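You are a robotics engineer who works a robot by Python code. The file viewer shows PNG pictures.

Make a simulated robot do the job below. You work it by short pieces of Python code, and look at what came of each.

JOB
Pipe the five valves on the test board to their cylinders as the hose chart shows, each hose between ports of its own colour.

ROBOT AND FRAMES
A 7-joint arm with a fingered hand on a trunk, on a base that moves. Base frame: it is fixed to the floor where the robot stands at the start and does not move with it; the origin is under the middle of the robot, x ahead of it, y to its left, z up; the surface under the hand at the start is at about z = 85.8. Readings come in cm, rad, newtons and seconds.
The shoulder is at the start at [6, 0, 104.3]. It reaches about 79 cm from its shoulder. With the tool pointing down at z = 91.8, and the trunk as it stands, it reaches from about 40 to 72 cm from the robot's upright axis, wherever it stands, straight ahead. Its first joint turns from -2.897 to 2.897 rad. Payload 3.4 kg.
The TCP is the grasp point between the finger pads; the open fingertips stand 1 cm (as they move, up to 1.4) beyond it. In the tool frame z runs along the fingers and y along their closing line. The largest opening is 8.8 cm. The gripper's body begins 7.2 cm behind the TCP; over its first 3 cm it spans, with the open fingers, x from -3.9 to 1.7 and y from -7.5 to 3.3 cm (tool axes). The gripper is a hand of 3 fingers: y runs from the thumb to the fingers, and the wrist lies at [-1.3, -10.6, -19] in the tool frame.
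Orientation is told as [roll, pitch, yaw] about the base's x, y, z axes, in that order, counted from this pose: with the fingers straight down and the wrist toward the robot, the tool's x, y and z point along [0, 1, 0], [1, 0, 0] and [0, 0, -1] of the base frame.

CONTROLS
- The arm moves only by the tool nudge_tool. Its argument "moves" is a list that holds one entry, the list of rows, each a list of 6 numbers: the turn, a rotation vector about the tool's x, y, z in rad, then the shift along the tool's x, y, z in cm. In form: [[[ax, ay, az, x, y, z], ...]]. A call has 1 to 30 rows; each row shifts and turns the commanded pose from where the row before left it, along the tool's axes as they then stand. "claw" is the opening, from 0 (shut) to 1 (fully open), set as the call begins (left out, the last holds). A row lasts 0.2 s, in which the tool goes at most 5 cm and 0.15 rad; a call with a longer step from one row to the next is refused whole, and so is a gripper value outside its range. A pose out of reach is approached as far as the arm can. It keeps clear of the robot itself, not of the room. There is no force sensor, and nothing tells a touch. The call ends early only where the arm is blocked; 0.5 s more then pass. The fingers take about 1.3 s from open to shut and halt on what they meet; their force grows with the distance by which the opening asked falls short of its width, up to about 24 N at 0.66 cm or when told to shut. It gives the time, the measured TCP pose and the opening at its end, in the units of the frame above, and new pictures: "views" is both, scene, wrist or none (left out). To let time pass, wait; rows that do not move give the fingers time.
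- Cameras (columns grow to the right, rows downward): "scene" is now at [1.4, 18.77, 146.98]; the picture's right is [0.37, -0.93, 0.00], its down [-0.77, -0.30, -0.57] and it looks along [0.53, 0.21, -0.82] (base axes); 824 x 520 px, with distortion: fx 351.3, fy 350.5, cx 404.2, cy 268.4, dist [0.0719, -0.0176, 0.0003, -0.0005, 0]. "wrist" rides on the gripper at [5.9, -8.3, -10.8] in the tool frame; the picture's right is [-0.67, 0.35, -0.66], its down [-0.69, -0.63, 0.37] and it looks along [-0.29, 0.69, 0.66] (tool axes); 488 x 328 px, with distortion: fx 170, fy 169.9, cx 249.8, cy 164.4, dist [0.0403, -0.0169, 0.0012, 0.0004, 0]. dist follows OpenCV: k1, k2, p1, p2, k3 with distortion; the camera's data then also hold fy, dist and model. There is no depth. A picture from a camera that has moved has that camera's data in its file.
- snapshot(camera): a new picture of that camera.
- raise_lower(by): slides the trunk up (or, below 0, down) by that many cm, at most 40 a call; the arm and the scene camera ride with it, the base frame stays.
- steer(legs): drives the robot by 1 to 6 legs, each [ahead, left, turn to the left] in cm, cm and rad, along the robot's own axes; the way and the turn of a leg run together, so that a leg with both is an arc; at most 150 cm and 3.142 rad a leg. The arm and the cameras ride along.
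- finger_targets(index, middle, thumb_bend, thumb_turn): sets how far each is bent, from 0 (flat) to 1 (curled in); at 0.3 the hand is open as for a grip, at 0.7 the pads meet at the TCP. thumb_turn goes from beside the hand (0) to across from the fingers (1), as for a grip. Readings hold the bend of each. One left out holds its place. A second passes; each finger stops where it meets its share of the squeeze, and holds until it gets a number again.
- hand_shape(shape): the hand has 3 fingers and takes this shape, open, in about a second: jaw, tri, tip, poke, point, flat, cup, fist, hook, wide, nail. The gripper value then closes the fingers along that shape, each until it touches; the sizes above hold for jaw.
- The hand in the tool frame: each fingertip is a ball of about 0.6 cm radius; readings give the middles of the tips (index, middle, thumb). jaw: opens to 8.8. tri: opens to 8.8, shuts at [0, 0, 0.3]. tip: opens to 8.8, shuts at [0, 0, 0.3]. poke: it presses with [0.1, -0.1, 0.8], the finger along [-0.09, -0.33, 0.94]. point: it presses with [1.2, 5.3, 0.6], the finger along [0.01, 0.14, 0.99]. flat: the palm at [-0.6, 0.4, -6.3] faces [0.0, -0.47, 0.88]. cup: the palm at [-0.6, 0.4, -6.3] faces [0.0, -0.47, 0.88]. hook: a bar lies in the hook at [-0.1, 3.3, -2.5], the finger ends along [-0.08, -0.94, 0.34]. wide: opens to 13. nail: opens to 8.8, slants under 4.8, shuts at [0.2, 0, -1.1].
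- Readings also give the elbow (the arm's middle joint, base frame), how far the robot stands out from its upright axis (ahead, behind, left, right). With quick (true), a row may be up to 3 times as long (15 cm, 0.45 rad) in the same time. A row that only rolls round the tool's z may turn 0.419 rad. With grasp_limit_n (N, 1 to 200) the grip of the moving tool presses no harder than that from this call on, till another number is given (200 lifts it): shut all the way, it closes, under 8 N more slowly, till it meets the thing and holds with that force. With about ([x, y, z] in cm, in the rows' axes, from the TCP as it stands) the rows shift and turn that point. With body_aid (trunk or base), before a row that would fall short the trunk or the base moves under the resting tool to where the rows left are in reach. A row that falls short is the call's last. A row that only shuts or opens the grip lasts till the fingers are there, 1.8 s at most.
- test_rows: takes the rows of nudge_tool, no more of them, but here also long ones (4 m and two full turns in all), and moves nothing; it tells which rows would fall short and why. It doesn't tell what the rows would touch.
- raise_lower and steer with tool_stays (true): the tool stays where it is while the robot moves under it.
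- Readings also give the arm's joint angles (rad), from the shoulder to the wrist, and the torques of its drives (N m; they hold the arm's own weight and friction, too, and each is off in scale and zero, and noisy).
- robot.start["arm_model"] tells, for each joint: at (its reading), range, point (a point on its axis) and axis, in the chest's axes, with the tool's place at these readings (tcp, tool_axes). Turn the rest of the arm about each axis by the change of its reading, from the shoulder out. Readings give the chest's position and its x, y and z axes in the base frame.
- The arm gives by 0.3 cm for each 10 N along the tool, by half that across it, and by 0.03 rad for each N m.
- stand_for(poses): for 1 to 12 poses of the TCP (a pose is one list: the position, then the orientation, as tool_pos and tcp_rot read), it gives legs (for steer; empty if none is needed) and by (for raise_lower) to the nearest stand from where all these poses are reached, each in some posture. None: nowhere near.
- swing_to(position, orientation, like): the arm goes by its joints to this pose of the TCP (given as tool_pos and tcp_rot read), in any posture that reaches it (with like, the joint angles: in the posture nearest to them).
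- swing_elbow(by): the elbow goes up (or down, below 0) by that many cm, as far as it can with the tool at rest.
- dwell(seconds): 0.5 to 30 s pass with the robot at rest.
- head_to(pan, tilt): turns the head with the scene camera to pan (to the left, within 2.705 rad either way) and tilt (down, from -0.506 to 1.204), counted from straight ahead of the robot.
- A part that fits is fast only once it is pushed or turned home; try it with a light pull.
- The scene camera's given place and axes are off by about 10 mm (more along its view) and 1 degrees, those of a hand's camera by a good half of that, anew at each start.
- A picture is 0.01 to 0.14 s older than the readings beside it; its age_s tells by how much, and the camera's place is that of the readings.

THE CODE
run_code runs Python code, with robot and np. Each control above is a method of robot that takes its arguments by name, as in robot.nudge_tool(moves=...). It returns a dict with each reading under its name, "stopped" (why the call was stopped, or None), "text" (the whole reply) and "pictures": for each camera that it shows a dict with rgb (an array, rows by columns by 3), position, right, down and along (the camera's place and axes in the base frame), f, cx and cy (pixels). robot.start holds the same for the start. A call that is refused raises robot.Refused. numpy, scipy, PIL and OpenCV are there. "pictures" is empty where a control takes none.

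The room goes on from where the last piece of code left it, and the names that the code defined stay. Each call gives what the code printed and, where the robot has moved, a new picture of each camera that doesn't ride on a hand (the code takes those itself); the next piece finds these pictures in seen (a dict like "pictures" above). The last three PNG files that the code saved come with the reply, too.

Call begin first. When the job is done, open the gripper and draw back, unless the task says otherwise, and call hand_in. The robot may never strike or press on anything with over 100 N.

Request:
begin()

```text
The code runs in /workdir/runs/start0.
time_s: 0.0
tool_pos: [45.14, -22.18, 120.73]
tcp_rot: [0.0, 0.0, 0.001]
width: 8.76
shape: jaw
bend: [0.3, 0.3, 0.3, 0.97]
fingertips: [[0.51, 4.94, 0.25], [-0.85, 5.03, 0.31], [-0.08, -5.03, 0.1]]
joint angles: [0.604, 0.155, -0.098, 1.194, 0.428, 1.293, -0.709]
joint torques: [-0.89, -8.81, -0.28, -5.86, 0.21, -0.47, -0.06]
elbow: [11.82, -4.6, 129.18]
trunk travel left (down, up): [-51.6, 7.4]
robot x, y, heading: [0.45, 0.17, 0.002]
stands out: [51.5, 24.5, 26.0, 28.3]
chest position: [0.04, 0.11, 104.22]
chest axes: [[1.0, 0.0, 0.0004], [0.0, 1.0, -0.0002], [-0.0004, 0.0002, 1.0]]
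head pan, tilt: [0.377, 0.969]
at 0 s; pictures: scene
```

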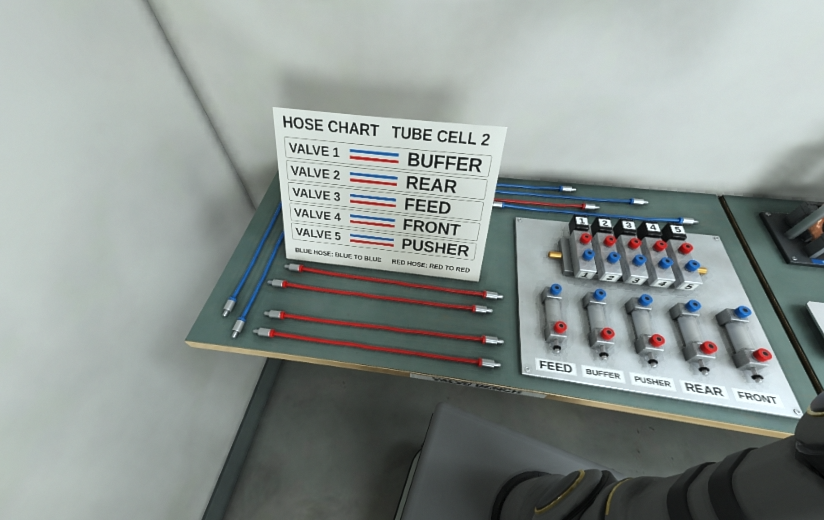

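```python
import numpy as np, cv2
from PIL import Image
s=robot.start
for k,v in s.items():
    if k!='pictures': print(k, v)
for k,v in s['pictures'].items():
    print(k,{a:(b if a!='rgb' else b.shape) for a,b in v.items()})
im=s['pictures']['scene']['rgb']
Image.fromarray(im[160:440,440:824]).resize((1536,1120),Image.LANCZOS).save('a.png')
Image.fromarray(im[160:400,180:540]).resize((1440,960),Image.LANCZOS).save('b.png')
r=robot.snapshot(camera='wrist')
print({a:(b if a!='rgb' else b.shape) for a,b in r['pictures']['wrist'].items()})
Image.fromarray(r['pictures']['wrist']['rgb']).resize((976,656),Image.LANCZOS).save('c.png')
```

```text
stopped None
text time_s: 0.0
tool_pos: [45.14, -22.18, 120.73]
tcp_rot: [0.0, 0.0, 0.001]
width: 8.76
shape: jaw
bend: [0.3, 0.3, 0.3, 0.97]
fingertips: [[0.51, 4.94, 0.25], [-0.85, 5.03, 0.31], [-0.08, -5.03, 0.1]]
joint angles: [0.604, 0.155, -0.098, 1.194, 0.428, 1.293, -0.709]
joint torques: [-0.89, -8.81, -0.28, -5.86, 0.21, -0.47, -0.06]
elbow: [11.82, -4.6, 129.18]
trunk travel left (down, up): [-51.6, 7.4]
robot x, y, heading: [0.45, 0.17, 0.002]
stands out: [51.5, 24.5, 26.0, 28.3]
chest position: [0.04, 0.11, 104.22]
chest axes: [[1.0, 0.0, 0.0004], [0.0, 1.0, -0.0002], [-0.0004, 0.0002, 1.0]]
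head pan, tilt: [0.377, 0.969]
time_s 0.0
tool_pos [45.14, -22.18, 120.73]
tcp_rot [0.0, 0.0, 0.001]
width 8.76
shape jaw
bend [0.3, 0.3, 0.3, 0.97]
fingertips [[0.51, 4.94, 0.25], [-0.85, 5.03, 0.31], [-0.08, -5.03, 0.1]]
joint angles [0.604, 0.155, -0.098, 1.194, 0.428, 1.293, -0.709]
joint torques [-0.89, -8.81, -0.28, -5.86, 0.21, -0.47, -0.06]
elbow [11.82, -4.6, 129.18]
trunk travel left (down, up) [-51.6, 7.4]
robot x, y, heading [0.45, 0.17, 0.002]
stands out [51.5, 24.5, 26.0, 28.3]
chest position [0.04, 0.11, 104.22]
chest axes [[1.0, 0.0, 0.0004], [0.0, 1.0, -0.0002], [-0.0004, 0.0002, 1.0]]
head pan, tilt [0.377, 0.969]
arm_model {'at': [0.60388, 0.15516, -0.09739, 1.19328, 0.42813, 1.29399, -0.70843], 'range': [[-2.86234, 2.86234], [-1.46608, 2.05949], [-2.56563, 2.56563], [0.03491, 2.56563], [-2.86234, 2.86234], [-2.00713, 2.00713], [-3.00197, 3.00197]], 'point': [[6.04, -0.02, -15.32], [6.04, -0.02, 0.03], [7.04, -0.71, 7.75], [11.95, -4.5, 25.23], [18.84, -10.19, 30.76], [34.64, -23.41, 35.43], [38.85, -23.41, 29.83]], 'axis': [[-0.0004, 0.0002, -1.0], [0.5679, 0.8231, -0.0001], [0.1276, -0.088, 0.9879], [0.6442, 0.7647, -0.0151], [0.748, -0.6258, 0.2208], [0.5199, 0.7594, 0.391], [0.6012, -0.0001, -0.7991]], 'slides': [False, False, False, False, False, False, False], 'tcp': [45.22, -22.15, 16.44], 'tool_axes': [[0.0, 1.0, -0.0002], [1.0, 0.0, -0.0008], [-0.0008, -0.0002, -1.0]]}
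scene {'position': array([  1.4 ,  18.77, 146.98]), 'right': array([ 3.673e-01, -9.301e-01,  3.000e-04]), 'down': array([-0.7659, -0.3027, -0.5672]), 'along': array([ 0.5276,  0.2081, -0.8236]), 'f': 351.3, 'cx': 404.2, 'cy': 268.4, 'fy': 350.5, 'dist': array([ 0.0719, -0.0176,  0.0003, -0.0005,  0.    ]), 'model': 'radial', 'age_s': 0.036, 'rgb': (520, 824, 3)}
wrist {'position': array([ 36.81, -16.34, 131.57]), 'right': array([ 0.3473, -0.6691,  0.6571]), 'down': array([-0.6283, -0.6862, -0.3665]), 'along': array([ 0.6961, -0.2855, -0.6587]), 'f': 170.0, 'cx': 249.8, 'cy': 164.4, 'fy': 169.9, 'dist': array([ 0.0403, -0.0169,  0.0012,  0.0004,  0.    ]), 'model': 'radial', 'age_s': 0.035, 'rgb': (328, 488, 3)}
{'position': array([ 36.81, -16.34, 131.57]), 'right': array([ 0.3473, -0.6691,  0.6571]), 'down': array([-0.6283, -0.6862, -0.3665]), 'along': array([ 0.6961, -0.2855, -0.6587]), 'f': 170.0, 'cx': 249.8, 'cy': 164.4, 'fy': 169.9, 'dist': array([ 0.0403, -0.0169,  0.0012,  0.0004,  0.    ]), 'model': 'radial', 'age_s': 0.035, 'rgb': (328, 488, 3)}
at 0 s; pictures: a.png, b.png, c.png
```

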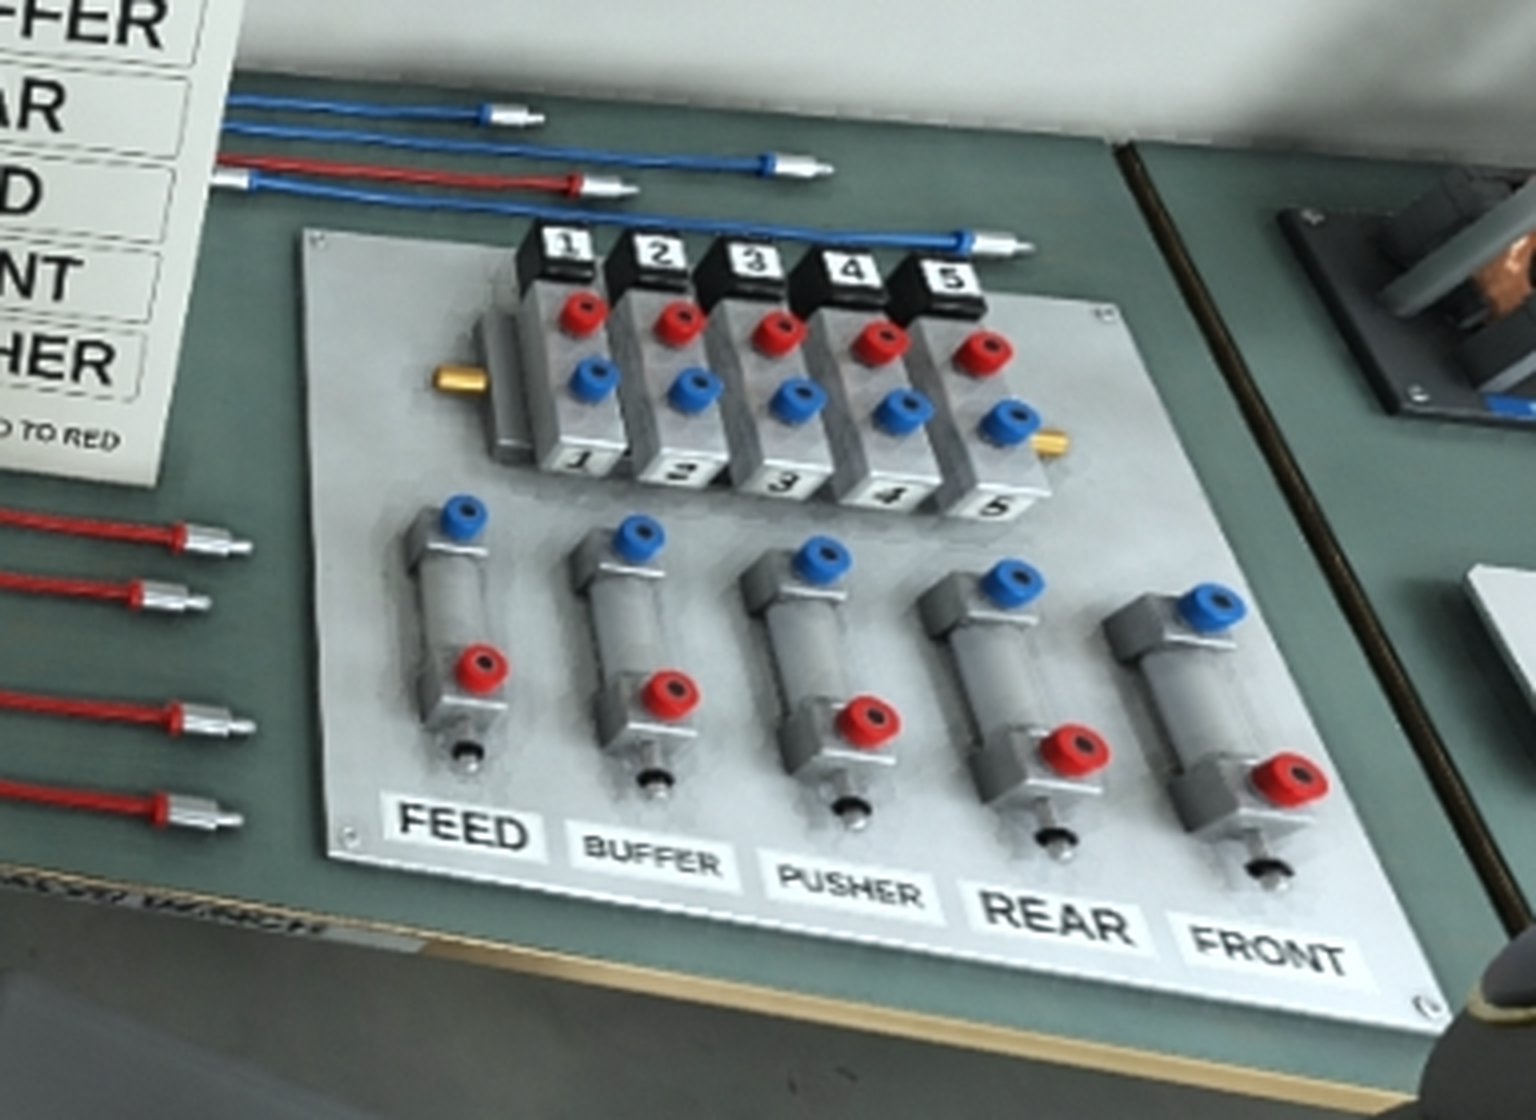

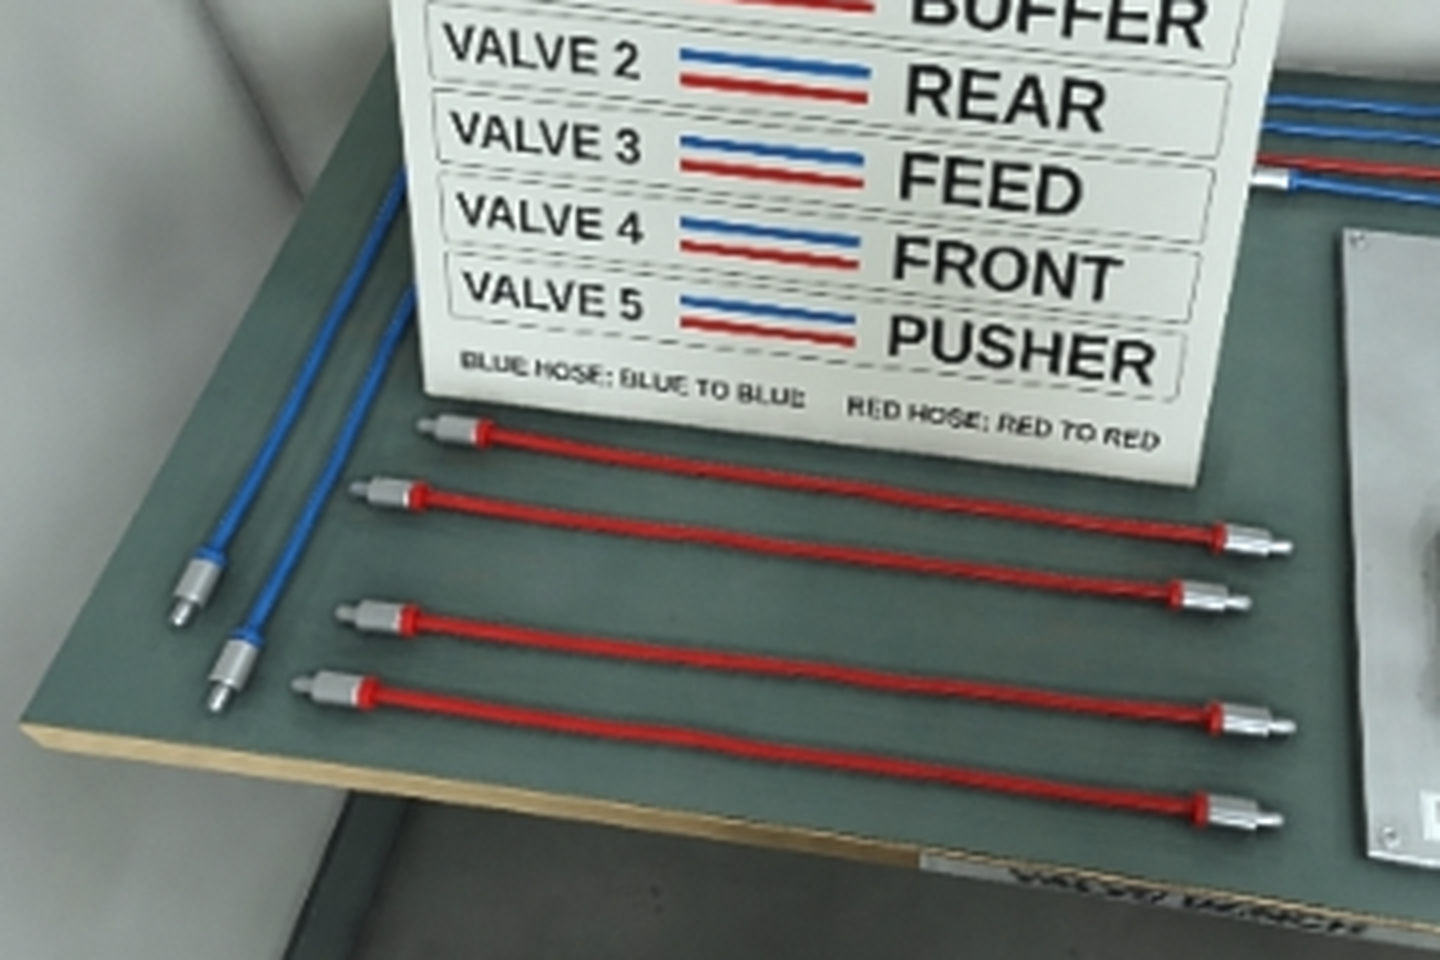

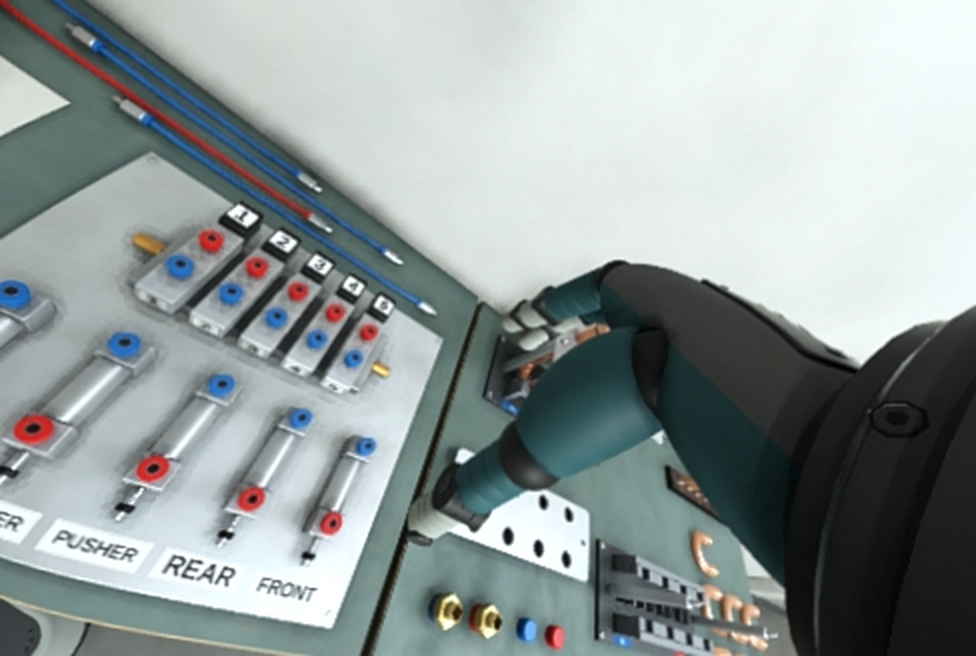

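```python
import time, pickle
from scipy.spatial.transform import Rotation as Rot
from PIL import ImageDraw
np.set_printoptions(precision=3,suppress=True,linewidth=160)
R0=np.array([[0,1,0],[1,0,0],[0,0,-1.]]).T
def rpy2R(r): return Rot.from_euler('xyz',r).as_matrix()@R0
def R2rpy(R): return Rot.from_matrix(R@R0.T).as_euler('xyz')
def camR(p): return np.array([p['right'],p['down'],p['along']]).T
def Kof(p): return np.array([[p['f'],0,p['cx']],[0,p.get('fy',p['f']),p['cy']],[0,0,1.]])
def ray(p,uv):
    n=cv2.undistortPointsIter(np.array([[uv]],float),Kof(p),np.array(p['dist'],float),None,None,(3,50,1e-9))[0,0]
    d=camR(p)@np.array([n[0],n[1],1.]); return np.array(p['position'],float),d/np.linalg.norm(d)
def onz(p,uv,z):
    o,d=ray(p,uv); return o+d*(z-o[2])/d[2]
def proj(p,X):
    X=np.atleast_2d(np.array(X,float)); c=(X-p['position'])@camR(p)
    uv,_=cv2.projectPoints(c,np.zeros(3),np.zeros(3),Kof(p),np.array(p['dist'],float)); return uv[:,0].squeeze()
def tri(obs):
    A=np.zeros((3,3));b=np.zeros(3)
    for p,uv in obs:
        o,d=ray(p,uv);M=np.eye(3)-np.outer(d,d);A+=M;b+=M@o
    X=np.linalg.solve(A,b);return X,[np.round(proj(p,X)-uv,1) for p,uv in obs]
def crop(p,box,sc,name,marks=None,grid=True):
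    x0,y0,x1,y1=[int(v) for v in box]
    im=Image.fromarray(p['rgb']).crop((x0,y0,x1,y1)).resize((int((x1-x0)*sc),int((y1-y0)*sc)),Image.BICUBIC)
    d=ImageDraw.Draw(im)
    if grid:
        st=10 if sc>=5 else 20 if sc>=2.5 else 50
        for u in range((x0//st+1)*st,x1,st):
            d.line([((u-x0+.5)*sc,0),((u-x0+.5)*sc,8)],fill=(255,255,0)); d.text(((u-x0+.5)*sc+2,8),str(u),fill=(255,255,0))
        for v in range((y0//st+1)*st,y1,st):
            d.line([(0,(v-y0+.5)*sc),(8,(v-y0+.5)*sc)],fill=(255,255,0)); d.text((10,(v-y0+.5)*sc-5),str(v),fill=(255,255,0))
    if marks is not None:
        for m in np.atleast_2d(marks):
            a,b=(m[0]-x0+.5)*sc,(m[1]-y0+.5)*sc
            d.line([(a-4,b),(a+4,b)],fill=(0,255,0));d.line([(a,b-4),(a,b+4)],fill=(0,255,0))
    if name: im.save(name)
    return im
P0=s['pictures']['scene']
for n,uv in dict(tabFL=(185,340),tabFR=(790,432),tabBR=(720,196),bFL=(522,374),bFR=(802,416),bBL=(515,217),bBR=(718,236),chL=(286,258),chR=(479,281),r1L=(285,266),r1R=(503,297),r4L=(253,331),r4R=(501,365),b1=(224,316),b2=(233,338),bb1=(576,189),bb2=(648,202),rr=(599,207),bb3=(698,221),bb3l=(488,204)).items():
    print(n,onz(P0,uv,85.8))
t=time.time()
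r=robot.head_to(pan=0.0,tilt=0.95); P1=r['pictures']['scene'];print(time.time()-t, r['time_s'])
print({a:(b if a!='rgb' else b.shape) for a,b in P1.items()})
```

```text
tabFL [11.35  65.333 85.8  ]
tabFR [ 33.993 -31.846  85.8  ]
tabBR [ 87.058 -27.079  85.8  ]
bFL [27.394  7.07  85.8  ]
bFR [ 37.365 -33.974  85.8  ]
bBL [63.658 15.554 85.8  ]
bBR [ 73.462 -25.72   85.8  ]
chL [33.818 58.752 85.8  ]
chR [43.315 18.756 85.8  ]
r1L [31.94  57.808 85.8  ]
r1R [41.379 13.382 85.8  ]
r4L [17.11  55.153 85.8  ]
r4R [27.598 10.75  85.8  ]
b1 [17.773 62.033 85.8  ]
b2 [14.67  57.668 85.8  ]
bb1 [78.141  3.73  85.8  ]
bb2 [ 79.351 -12.119  85.8  ]
rr [73.755 -1.9   85.8  ]
bb3 [ 76.761 -22.153  85.8  ]
bb3l [65.53  22.407 85.8  ]
1.7494606971740723 1.2
{'position': array([  2.08,  15.82, 147.12]), 'right': array([-0.001, -1.   ,  0.   ]), 'down': array([-0.814,  0.001, -0.581]), 'along': array([ 0.581, -0.001, -0.814]), 'f': 351.3, 'cx': 404.2, 'cy': 268.4, 'fy': 350.5, 'dist': array([ 0.072, -0.018,  0.   , -0.001,  0.   ]), 'model': 'radial', 'age_s': 0.025, 'rgb': (520, 824, 3)}
at 1 s; pictures: scene
```

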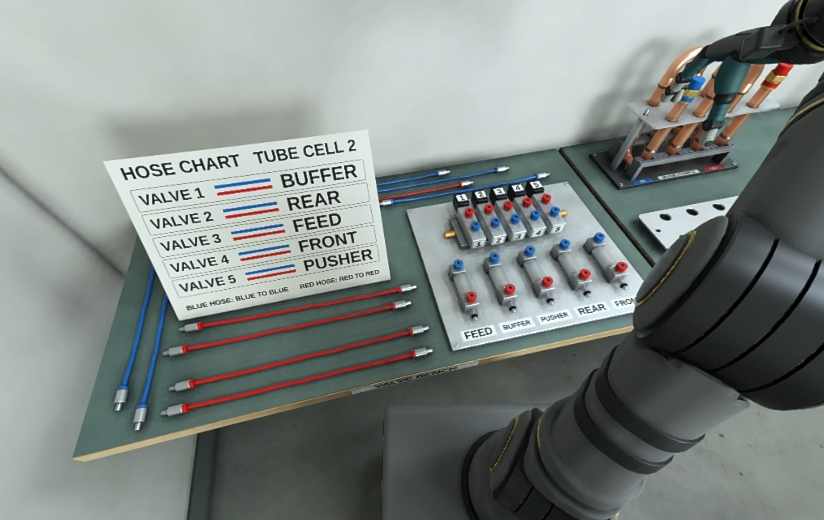

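```python
ims=[]
for pan,tilt in [(-0.7,0.5),(1.3,0.9),(-1.2,1.1),(2.5,0.9)]:
    r=robot.head_to(pan=pan,tilt=tilt); ims.append(r['pictures']['scene']['rgb'])
Image.fromarray(np.vstack([np.hstack(ims[:2]),np.hstack(ims[2:])])).save('a.png')
r=robot.head_to(pan=0.1,tilt=0.9)
```

```text
at 14 s; pictures: scene, a.png
```

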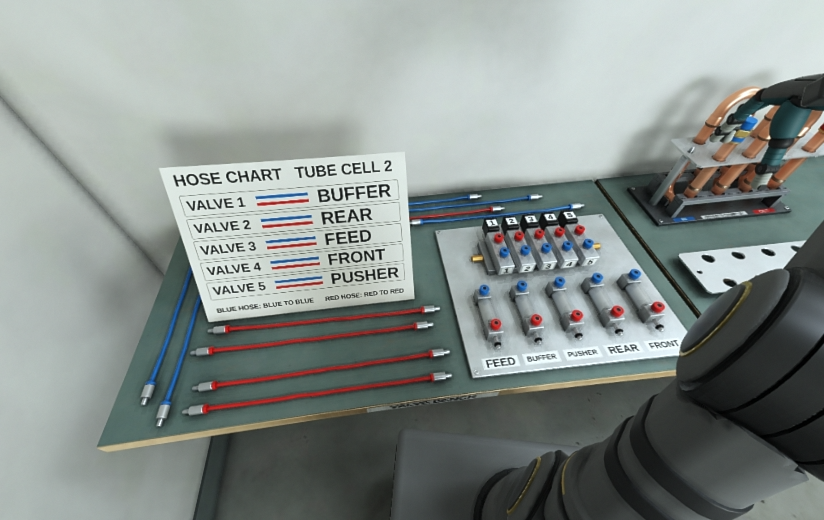

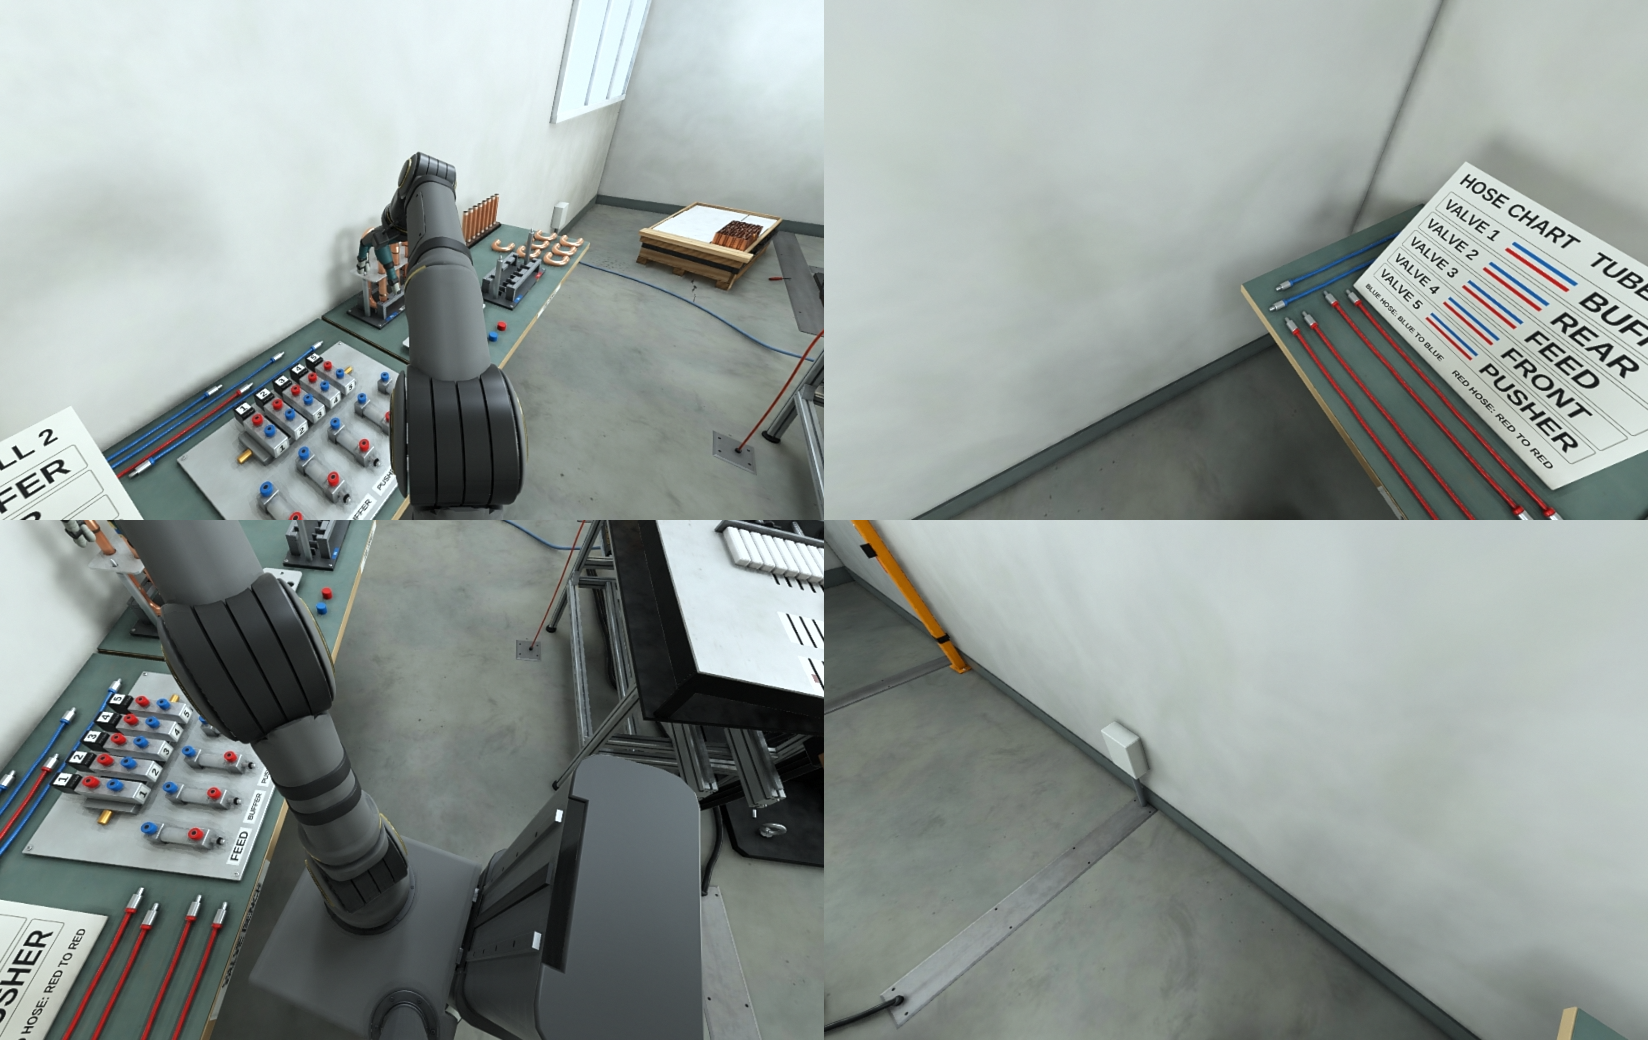

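```python
for z in [100,105,108,110,112,115]:
    a=onz(P0,(273,107),z);b=onz(P0,(507,127),z);print(z,a,b,np.linalg.norm(a-b))
AM=s['arm_model']
q0=np.array(AM['at']);QR=np.array(AM['range']);JP=np.array(AM['point']);JA=np.array(AM['axis']);JA/=np.linalg.norm(JA,axis=1)[:,None]
T0p=np.array(AM['tcp']);T0R=Rot.from_matrix(np.array(AM['tool_axes']).T).as_matrix()
def rod(a,t):
    K=np.array([[0,-a[2],a[1]],[a[2],0,-a[0]],[-a[1],a[0],0]]);return np.eye(3)+np.sin(t)*K+(1-np.cos(t))*K@K
def fk(q):
    R=np.eye(3);t=np.zeros(3);pts=[];ax=[]
    for i in range(7):
        pts.append(R@JP[i]+t);ax.append(R@JA[i])
        Ri=rod(JA[i],q[i]-q0[i]);t=R@(JP[i]-Ri@JP[i])+t;R=R@Ri
    return R@T0p+t,R@T0R,np.array(pts),np.array(ax)
LOG=[]
class S: pass
st=S()
def upd(r):
    st.r=r;st.p=np.array(r['tool_pos'],float);st.R=rpy2R(r['tcp_rot']);st.q=np.array(r['joint angles'])
    st.cp=np.array(r['chest position']);st.cR=np.array(r['chest axes']).T;st.w=r['width']
    for k,p in r['pictures'].items():
        p['tp']=st.p.copy();p['tR']=st.R.copy();p['cam']=k;p['tips']=np.array(r['fingertips']);p['q']=st.q.copy();p['base']=np.array(r['robot x, y, heading']);p['head']=np.array(r['head pan, tilt']);p['cp']=st.cp.copy();p['cR']=st.cR.copy();p['t']=r['time_s']
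    if r.get('stopped'): print('STOPPED',r['stopped'])
    return r
def snap(c='wrist'):
    r=upd(robot.snapshot(camera=c));return r['pictures'][c]
p=snap();print(st.r['text'])
print(fk(st.q)[0]+st.cp)
for i in range(7): print(i,(JP[i]-T0p)@T0R,JA[i]@T0R)
def rows_between(p0,Ra,p1,Rb,step=3.,rstep=0.12):
    rv=Rot.from_matrix(Ra.T@Rb).as_rotvec();d=np.array(p1)-p0
    n=max(1,int(np.ceil(max(np.linalg.norm(d)/step,np.linalg.norm(rv)/rstep))))
    rows=[];R=Ra.copy()
    for i in range(n):
        rows.append(list(rv/n)+list(R.T@d/n));R=R@Rot.from_rotvec(rv/n).as_matrix()
    return [[float(v) for v in r] for r in rows]
print(robot.test_rows(moves=[rows_between(st.p,st.R,[35,0,122],st.R)])['text'])
```

```text
100 [ 62.469  75.338 100.   ] [ 75.042  23.504 100.   ] 53.33700062967698
105 [ 55.97   69.318 105.   ] [ 67.205  23.001 105.   ] 47.660436067131535
108 [ 52.07   65.706 108.   ] [ 62.502  22.698 108.   ] 44.25449732960427
110 [ 49.47   63.297 110.   ] [ 59.367  22.497 110.   ] 41.983871504586084
112 [ 46.87   60.889 112.   ] [ 56.232  22.295 112.   ] 39.713245679567905
115 [ 42.971  57.277 115.   ] [ 51.529  21.993 115.   ] 36.30730694204065
Traceback (most recent call last):
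  File "code4", line 27, in <module>
    p=snap();print(st.r['text'])
  File "code4", line 26, in snap
    r=upd(robot.snapshot(camera=c));return r['pictures'][c]
  File "code4", line 19, in upd
    st.r=r;st.p=np.array(r['tool_pos'],float);st.R=rpy2R(r['tcp_rot']);st.q=np.array(r['joint angles'])
                         ~^^^^^^^^^^^^
KeyError: 'tool_pos'
at 14 s; pictures: none, as the robot has not moved
```

```python
r=robot.snapshot(camera='wrist');print(r.keys(),r['text'])
def upd(r):
    if 'tool_pos' in r:
        st.r=r;st.p=np.array(r['tool_pos'],float);st.R=rpy2R(r['tcp_rot']);st.q=np.array(r['joint angles'])
        st.cp=np.array(r['chest position']);st.cR=np.array(r['chest axes']).T;st.w=r['width']
    for k,p in r['pictures'].items():
        q=st.r
        p['tp']=st.p.copy();p['tR']=st.R.copy();p['cam']=k;p['tips']=np.array(q['fingertips']);p['q']=st.q.copy();p['base']=np.array(q['robot x, y, heading']);p['head']=np.array(q['head pan, tilt']);p['cp']=st.cp.copy();p['cR']=st.cR.copy();p['t']=q['time_s']
    if r.get('stopped'): print('STOPPED',r['stopped'])
    return r
upd(robot.dwell(seconds=0.5));print(st.r['text'])
print(fk(st.q)[0]+st.cp)
for i in range(7): print(i,(JP[i]-T0p)@T0R,JA[i]@T0R)
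def rows_between(p0,Ra,p1,Rb,step=3.,rstep=0.12):
    rv=Rot.from_matrix(Ra.T@Rb).as_rotvec();d=np.array(p1)-p0
    n=max(1,int(np.ceil(max(np.linalg.norm(d)/step,np.linalg.norm(rv)/rstep))))
    rows=[];R=Ra.copy()
    for i in range(n):
        rows.append(list(rv/n)+list(R.T@d/n));R=R@Rot.from_rotvec(rv/n).as_matrix()
    return [[float(v) for v in r] for r in rows]
print(robot.test_rows(moves=[rows_between(st.p,st.R,[35,0,122],st.R)]))
```

```text
dict_keys(['stopped', 'text', 'taken', 'pictures']) taken
time_s: 14.3
tool_pos: [45.18, -22.19, 120.72]
tcp_rot: [0.0, 0.0, 0.001]
width: 8.76
shape: jaw
bend: [0.3, 0.3, 0.3, 0.97]
fingertips: [[0.51, 4.94, 0.25], [-0.85, 5.03, 0.31], [-0.08, -5.03, 0.1]]
joint angles: [0.604, 0.155, -0.098, 1.192, 0.428, 1.293, -0.709]
joint torques: [-0.93, -8.82, -0.3, -5.97, 0.22, -0.44, -0.07]
elbow: [11.82, -4.6, 129.18]
trunk travel left (down, up): [-51.6, 7.4]
robot x, y, heading: [0.45, 0.17, 0.002]
stands out: [51.5, 24.5, 24.1, 28.3]
chest position: [0.04, 0.11, 104.22]
chest axes: [[1.0, 0.0, 0.0004], [0.0, 1.0, -0.0002], [-0.0004, 0.0002, 1.0]]
head pan, tilt: [0.099, 0.901]
[ 45.264 -22.09  120.72 ]
0 [ 22.136 -39.155  31.787] [0. 0. 1.]
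1 [ 22.133 -39.167  16.437] [ 0.823  0.568 -0.001]
2 [ 21.442 -38.173   8.716] [-0.088  0.127 -0.988]
3 [ 17.648 -33.277  -8.767] [0.765 0.644 0.014]
4 [ 11.957 -26.391 -14.301] [-0.626  0.748 -0.221]
5 [ -1.264 -10.595 -18.981] [ 0.759  0.52  -0.392]
6 [ -1.263  -6.381 -13.385] [0.    0.602 0.799]
{'stopped': None, 'text': 'every row is in reach\nfingertips at the last pose, as now bent (base frame): [[39.9, 0.6, 121.8], [40.0, -0.8, 121.7], [30.0, 0.1, 121.9]]', 'every row is in reach': '', 'fingertips at the last pose, as now bent (base frame)': [[39.9, 0.6, 121.8], [40.0, -0.8, 121.7], [30.0, 0.1, 121.9]], 'pictures': {}}
at 14 s; pictures: scene
```

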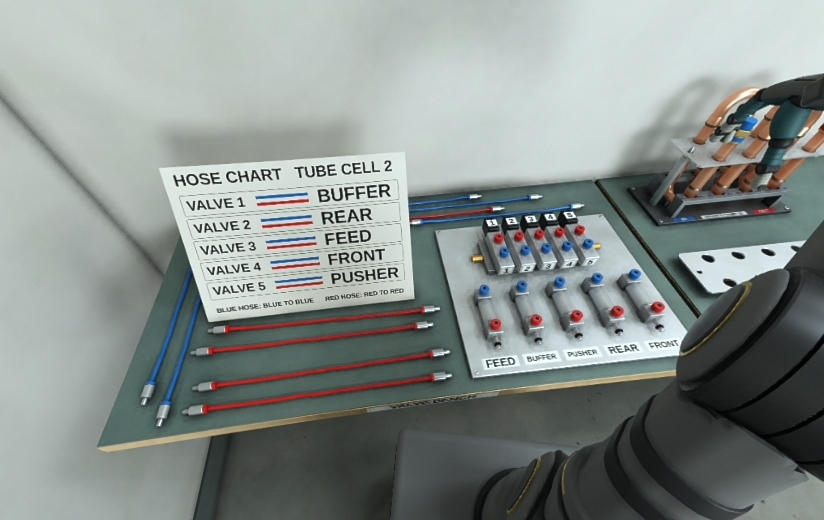

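```python
def nudge(rows,**kw):
    r=upd(robot.nudge_tool(moves=[rows],**kw));return r
def goto(p,R=None,step=3.,rstep=0.12,views=None,fix=False,**kw):
    if R is None: R=st.R
    p=np.array(p,float)
    rows=rows_between(st.p,st.R,p,R,step,rstep)
    for i in range(0,len(rows),30):
        k=dict(kw)
        if views and i+30>=len(rows): k['views']=views
        r=nudge(rows[i:i+30],**k)
        if r['stopped']: break
    e=st.p-p;er=Rot.from_matrix(st.R@R.T).as_rotvec()
    st.err=(e,er)
    if np.linalg.norm(e)>0.3 or np.linalg.norm(er)>0.02: print('goto err',e,er)
    return r
def head(pan,tilt): return upd(robot.head_to(pan=float(pan),tilt=float(tilt)))['pictures']['scene']
def look(X):
    b=st.r['robot x, y, heading'];h=b[2]
    c=np.array([b[0],b[1],0])+Rot.from_euler('z',h).apply([-6,15.7,0])+[0,0,st.cp[2]+43]
    d=np.array(X)-c
    return head(np.arctan2(d[1],d[0])-h,np.clip(np.arctan2(-d[2],np.hypot(d[0],d[1])),-0.5,1.2))
t=time.time()
r=goto([38,-2,122],R0);print(st.err,time.time()-t);print(r['text'])
p=look([34,-2,128]);print(p['position'])
crop(p,(250,100,600,400),3.5,'a.png',marks=proj(p,st.p+p['tips']@st.R.T))
```

```text
(array([ 0.02,  0.01, -0.07]), array([-0.002, -0.   ,  0.001])) 1.1529977321624756
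time_s: 17.2
tool_pos: [38.02, -1.99, 121.93]
tcp_rot: [-0.002, 0.0, 0.001]
width: 8.77
shape: jaw
bend: [0.3, 0.3, 0.3, 0.97]
fingertips: [[0.51, 4.94, 0.25], [-0.85, 5.03, 0.31], [-0.08, -5.03, 0.1]]
joint angles: [0.433, -0.419, 0.176, 1.716, 0.236, 1.213, -0.26]
joint torques: [-0.75, -1.81, -0.75, -6.23, 0.09, -0.7, -0.1]
elbow: [-0.31, 3.87, 129.18]
joints allow a turn about the tool's z of: [1.92, -1.571]
trunk travel left (down, up): [-51.6, 7.4]
robot x, y, heading: [0.45, 0.17, 0.002]
stands out: [44.5, 24.5, 24.2, 23.7]
chest position: [0.01, 0.15, 104.22]
chest axes: [[1.0, 0.0, 0.0007], [0.0, 1.0, -0.0006], [-0.0007, 0.0006, 1.0]]
head pan, tilt: [0.099, 0.901]
[  3.56  11.49 152.25]
at 19 s; pictures: scene, a.png
```

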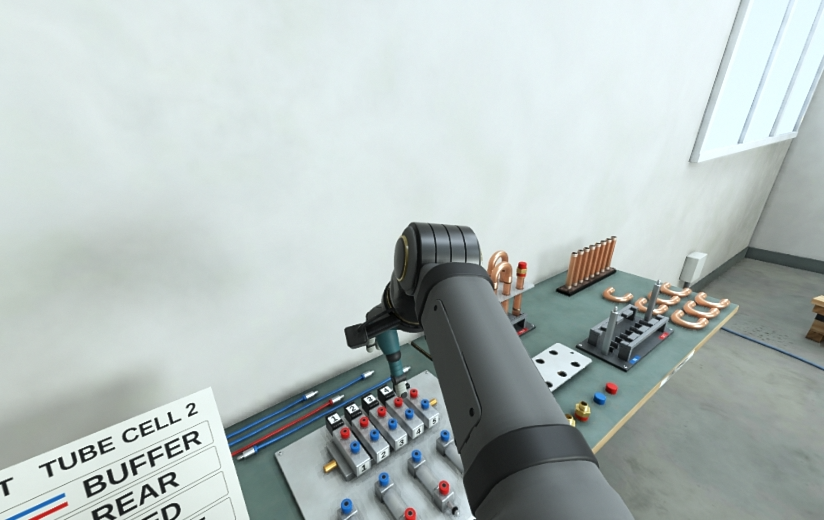

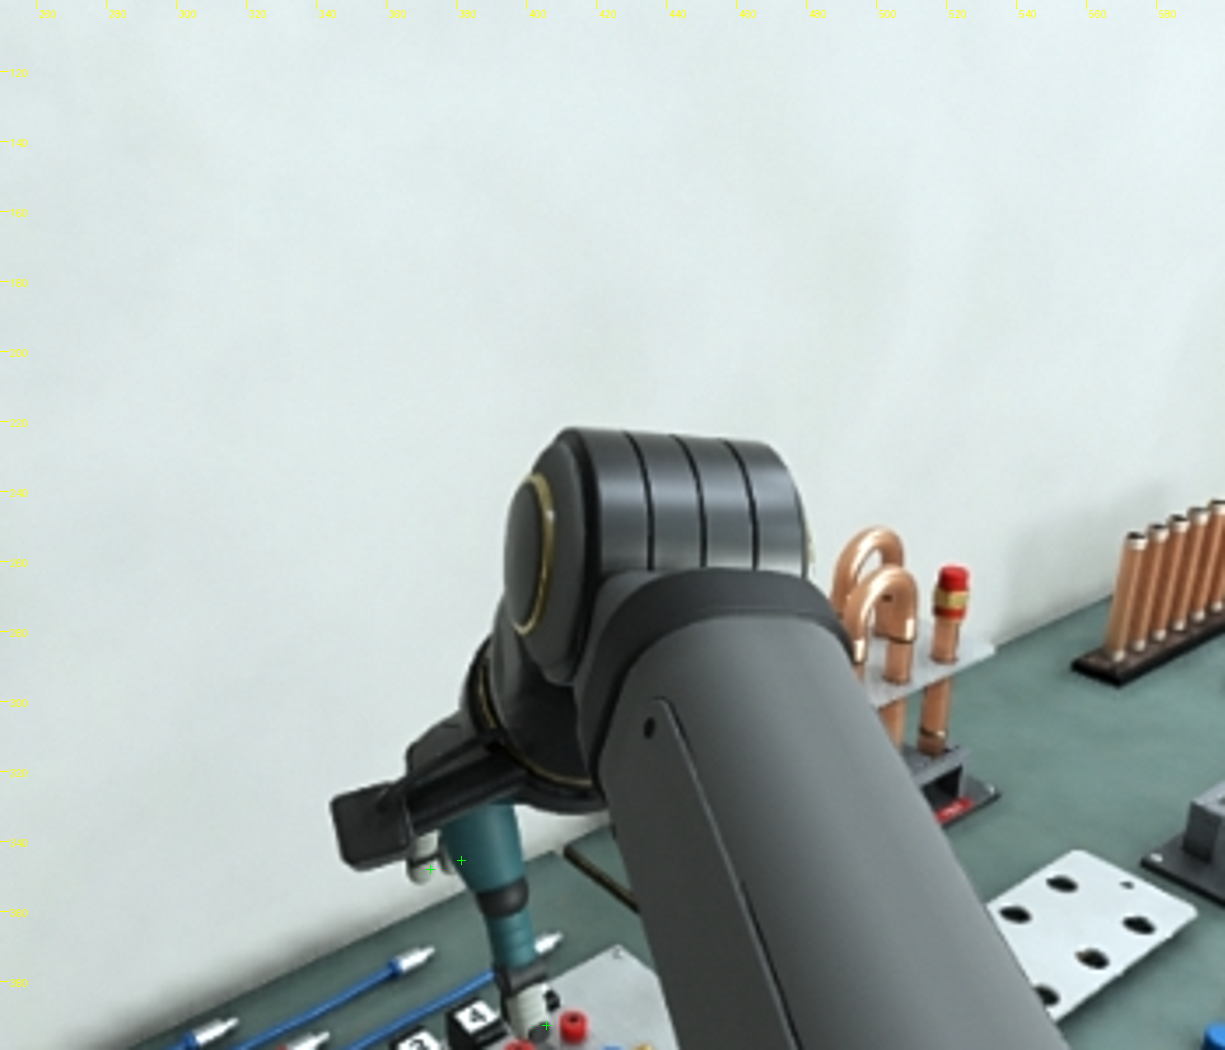

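```python
def ik(p,R,qs,cp=None,cR=None,iters=100,qpref=None):
    cp=st.cp if cp is None else cp; cR=st.cR if cR is None else cR
    p=cR.T@(np.array(p)-cp);R=cR.T@R;q=np.array(qs,float).copy()
    for it in range(iters):
        pp,RR,pts,ax=fk(q)
        e=np.r_[p-pp,20*Rot.from_matrix(R@RR.T).as_rotvec()]
        if np.linalg.norm(e)<0.01: break
        J=np.vstack([np.cross(ax,pp-pts).T,20*ax.T])
        dq=J.T@np.linalg.solve(J@J.T+1.0*np.eye(6),e)
        m=np.abs(dq).max()
        if m>0.3: dq*=0.3/m
        q=np.clip(q+dq,QR[:,0]+0.03,QR[:,1]-0.03)
    return q,np.linalg.norm(e)
def mkR(z,x):
    z=np.array(z,float);z/=np.linalg.norm(z);x=np.array(x,float);x=x-z*(x@z);x/=np.linalg.norm(x);return np.array([x,np.cross(z,x),z]).T
Rv=rpy2R([0.5,0,0])@np.eye(3)
Rv=Rot.from_euler('z',1.2).as_matrix()@Rot.from_euler('y',-0.4).as_matrix()@R0
print(ik([35,16,124],Rv,st.q))
print(robot.test_rows(moves=[rows_between(st.p,st.R,[35,16,124],Rv)])['text'])
r=goto([35,16,124],Rv);print(r['text'])
p=head(-0.1,0.75)
c=proj(p,st.p);print(c)
ims=[]
def hv(): 
    p=snap('scene');return crop(p,(c[0]-70,c[1]-120,c[0]+130,c[1]+50),4,None,marks=proj(p,st.p+p['tips']@st.R.T))
ims.append(hv())
nudge([[0]*6],claw=0.16);print(st.r['fingertips'],st.r['bend'],st.w);ims.append(hv())
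upd(robot.hand_shape(shape='tip'));nudge([[0]*6],claw=0.16);print(st.r['fingertips'],st.r['bend'],st.w);ims.append(hv())
upd(robot.hand_shape(shape='nail'));nudge([[0]*6],claw=0.16);print(st.r['fingertips'],st.r['bend'],st.w);ims.append(hv())
def mosaic(ims,nc,name):
    w=max(i.size[0] for i in ims);h=max(i.size[1] for i in ims);nr=(len(ims)+nc-1)//nc
    M=Image.new('RGB',(w*nc,h*nr))
    for k,i in enumerate(ims): M.paste(i,((k%nc)*w,(k//nc)*h))
    M.save(name)
mosaic(ims,2,'a.png')
```

```text
(array([-0.151, -0.38 , -0.122,  1.81 ,  0.927,  1.301, -1.24 ]), np.float64(0.0009637309667204605))
every row is in reach
fingertips at the last pose, as now bent (base frame): [[36.2, 20.5, 125.8], [37.6, 20.1, 125.8], [33.3, 11.8, 122.1]]
time_s: 21.3
tool_pos: [34.95, 16.02, 124.16]
tcp_rot: [-0.003, -0.399, 1.195]
width: 8.77
shape: jaw
bend: [0.3, 0.3, 0.3, 0.97]
fingertips: [[0.51, 4.94, 0.25], [-0.85, 5.03, 0.31], [-0.08, -5.03, 0.1]]
joint angles: [-0.094, -0.38, -0.079, 1.813, 0.946, 1.306, -1.248]
joint torques: [-1.29, -2.35, -0.4, -5.64, 0.48, -0.2, -0.1]
elbow: [-0.48, -0.81, 129.89]
joints allow a turn about the tool's z of: [1.222, -1.222]
trunk travel left (down, up): [-51.6, 7.4]
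robot x, y, heading: [0.45, 0.17, 0.002]
stands out: [38.5, 24.5, 24.2, 23.7]
chest position: [-0.0, 0.15, 104.26]
chest axes: [[1.0, 0.0, 0.0007], [0.0, 1.0, -0.0006], [-0.0007, 0.0006, 1.0]]
head pan, tilt: [-0.426, 0.417]
[366.56  239.648]
[[0.57, 1.06, 0.27], [-0.88, 1.27, 0.29], [0.02, -1.1, 0.16]] [0.65, 0.64, 0.65, 1.0] 1.14
[[0.11, 1.18, 0.29], [-0.73, -0.24, -3.99], [0.04, -1.18, 0.24]] [0.64, 0.93, 0.65, 1.0] 1.16
[[0.28, 1.11, -1.03], [-0.73, -0.24, -3.99], [0.18, -1.39, -1.17]] [0.73, 0.93, 0.5, 1.0] 1.37
at 31 s; pictures: scene, a.png
```

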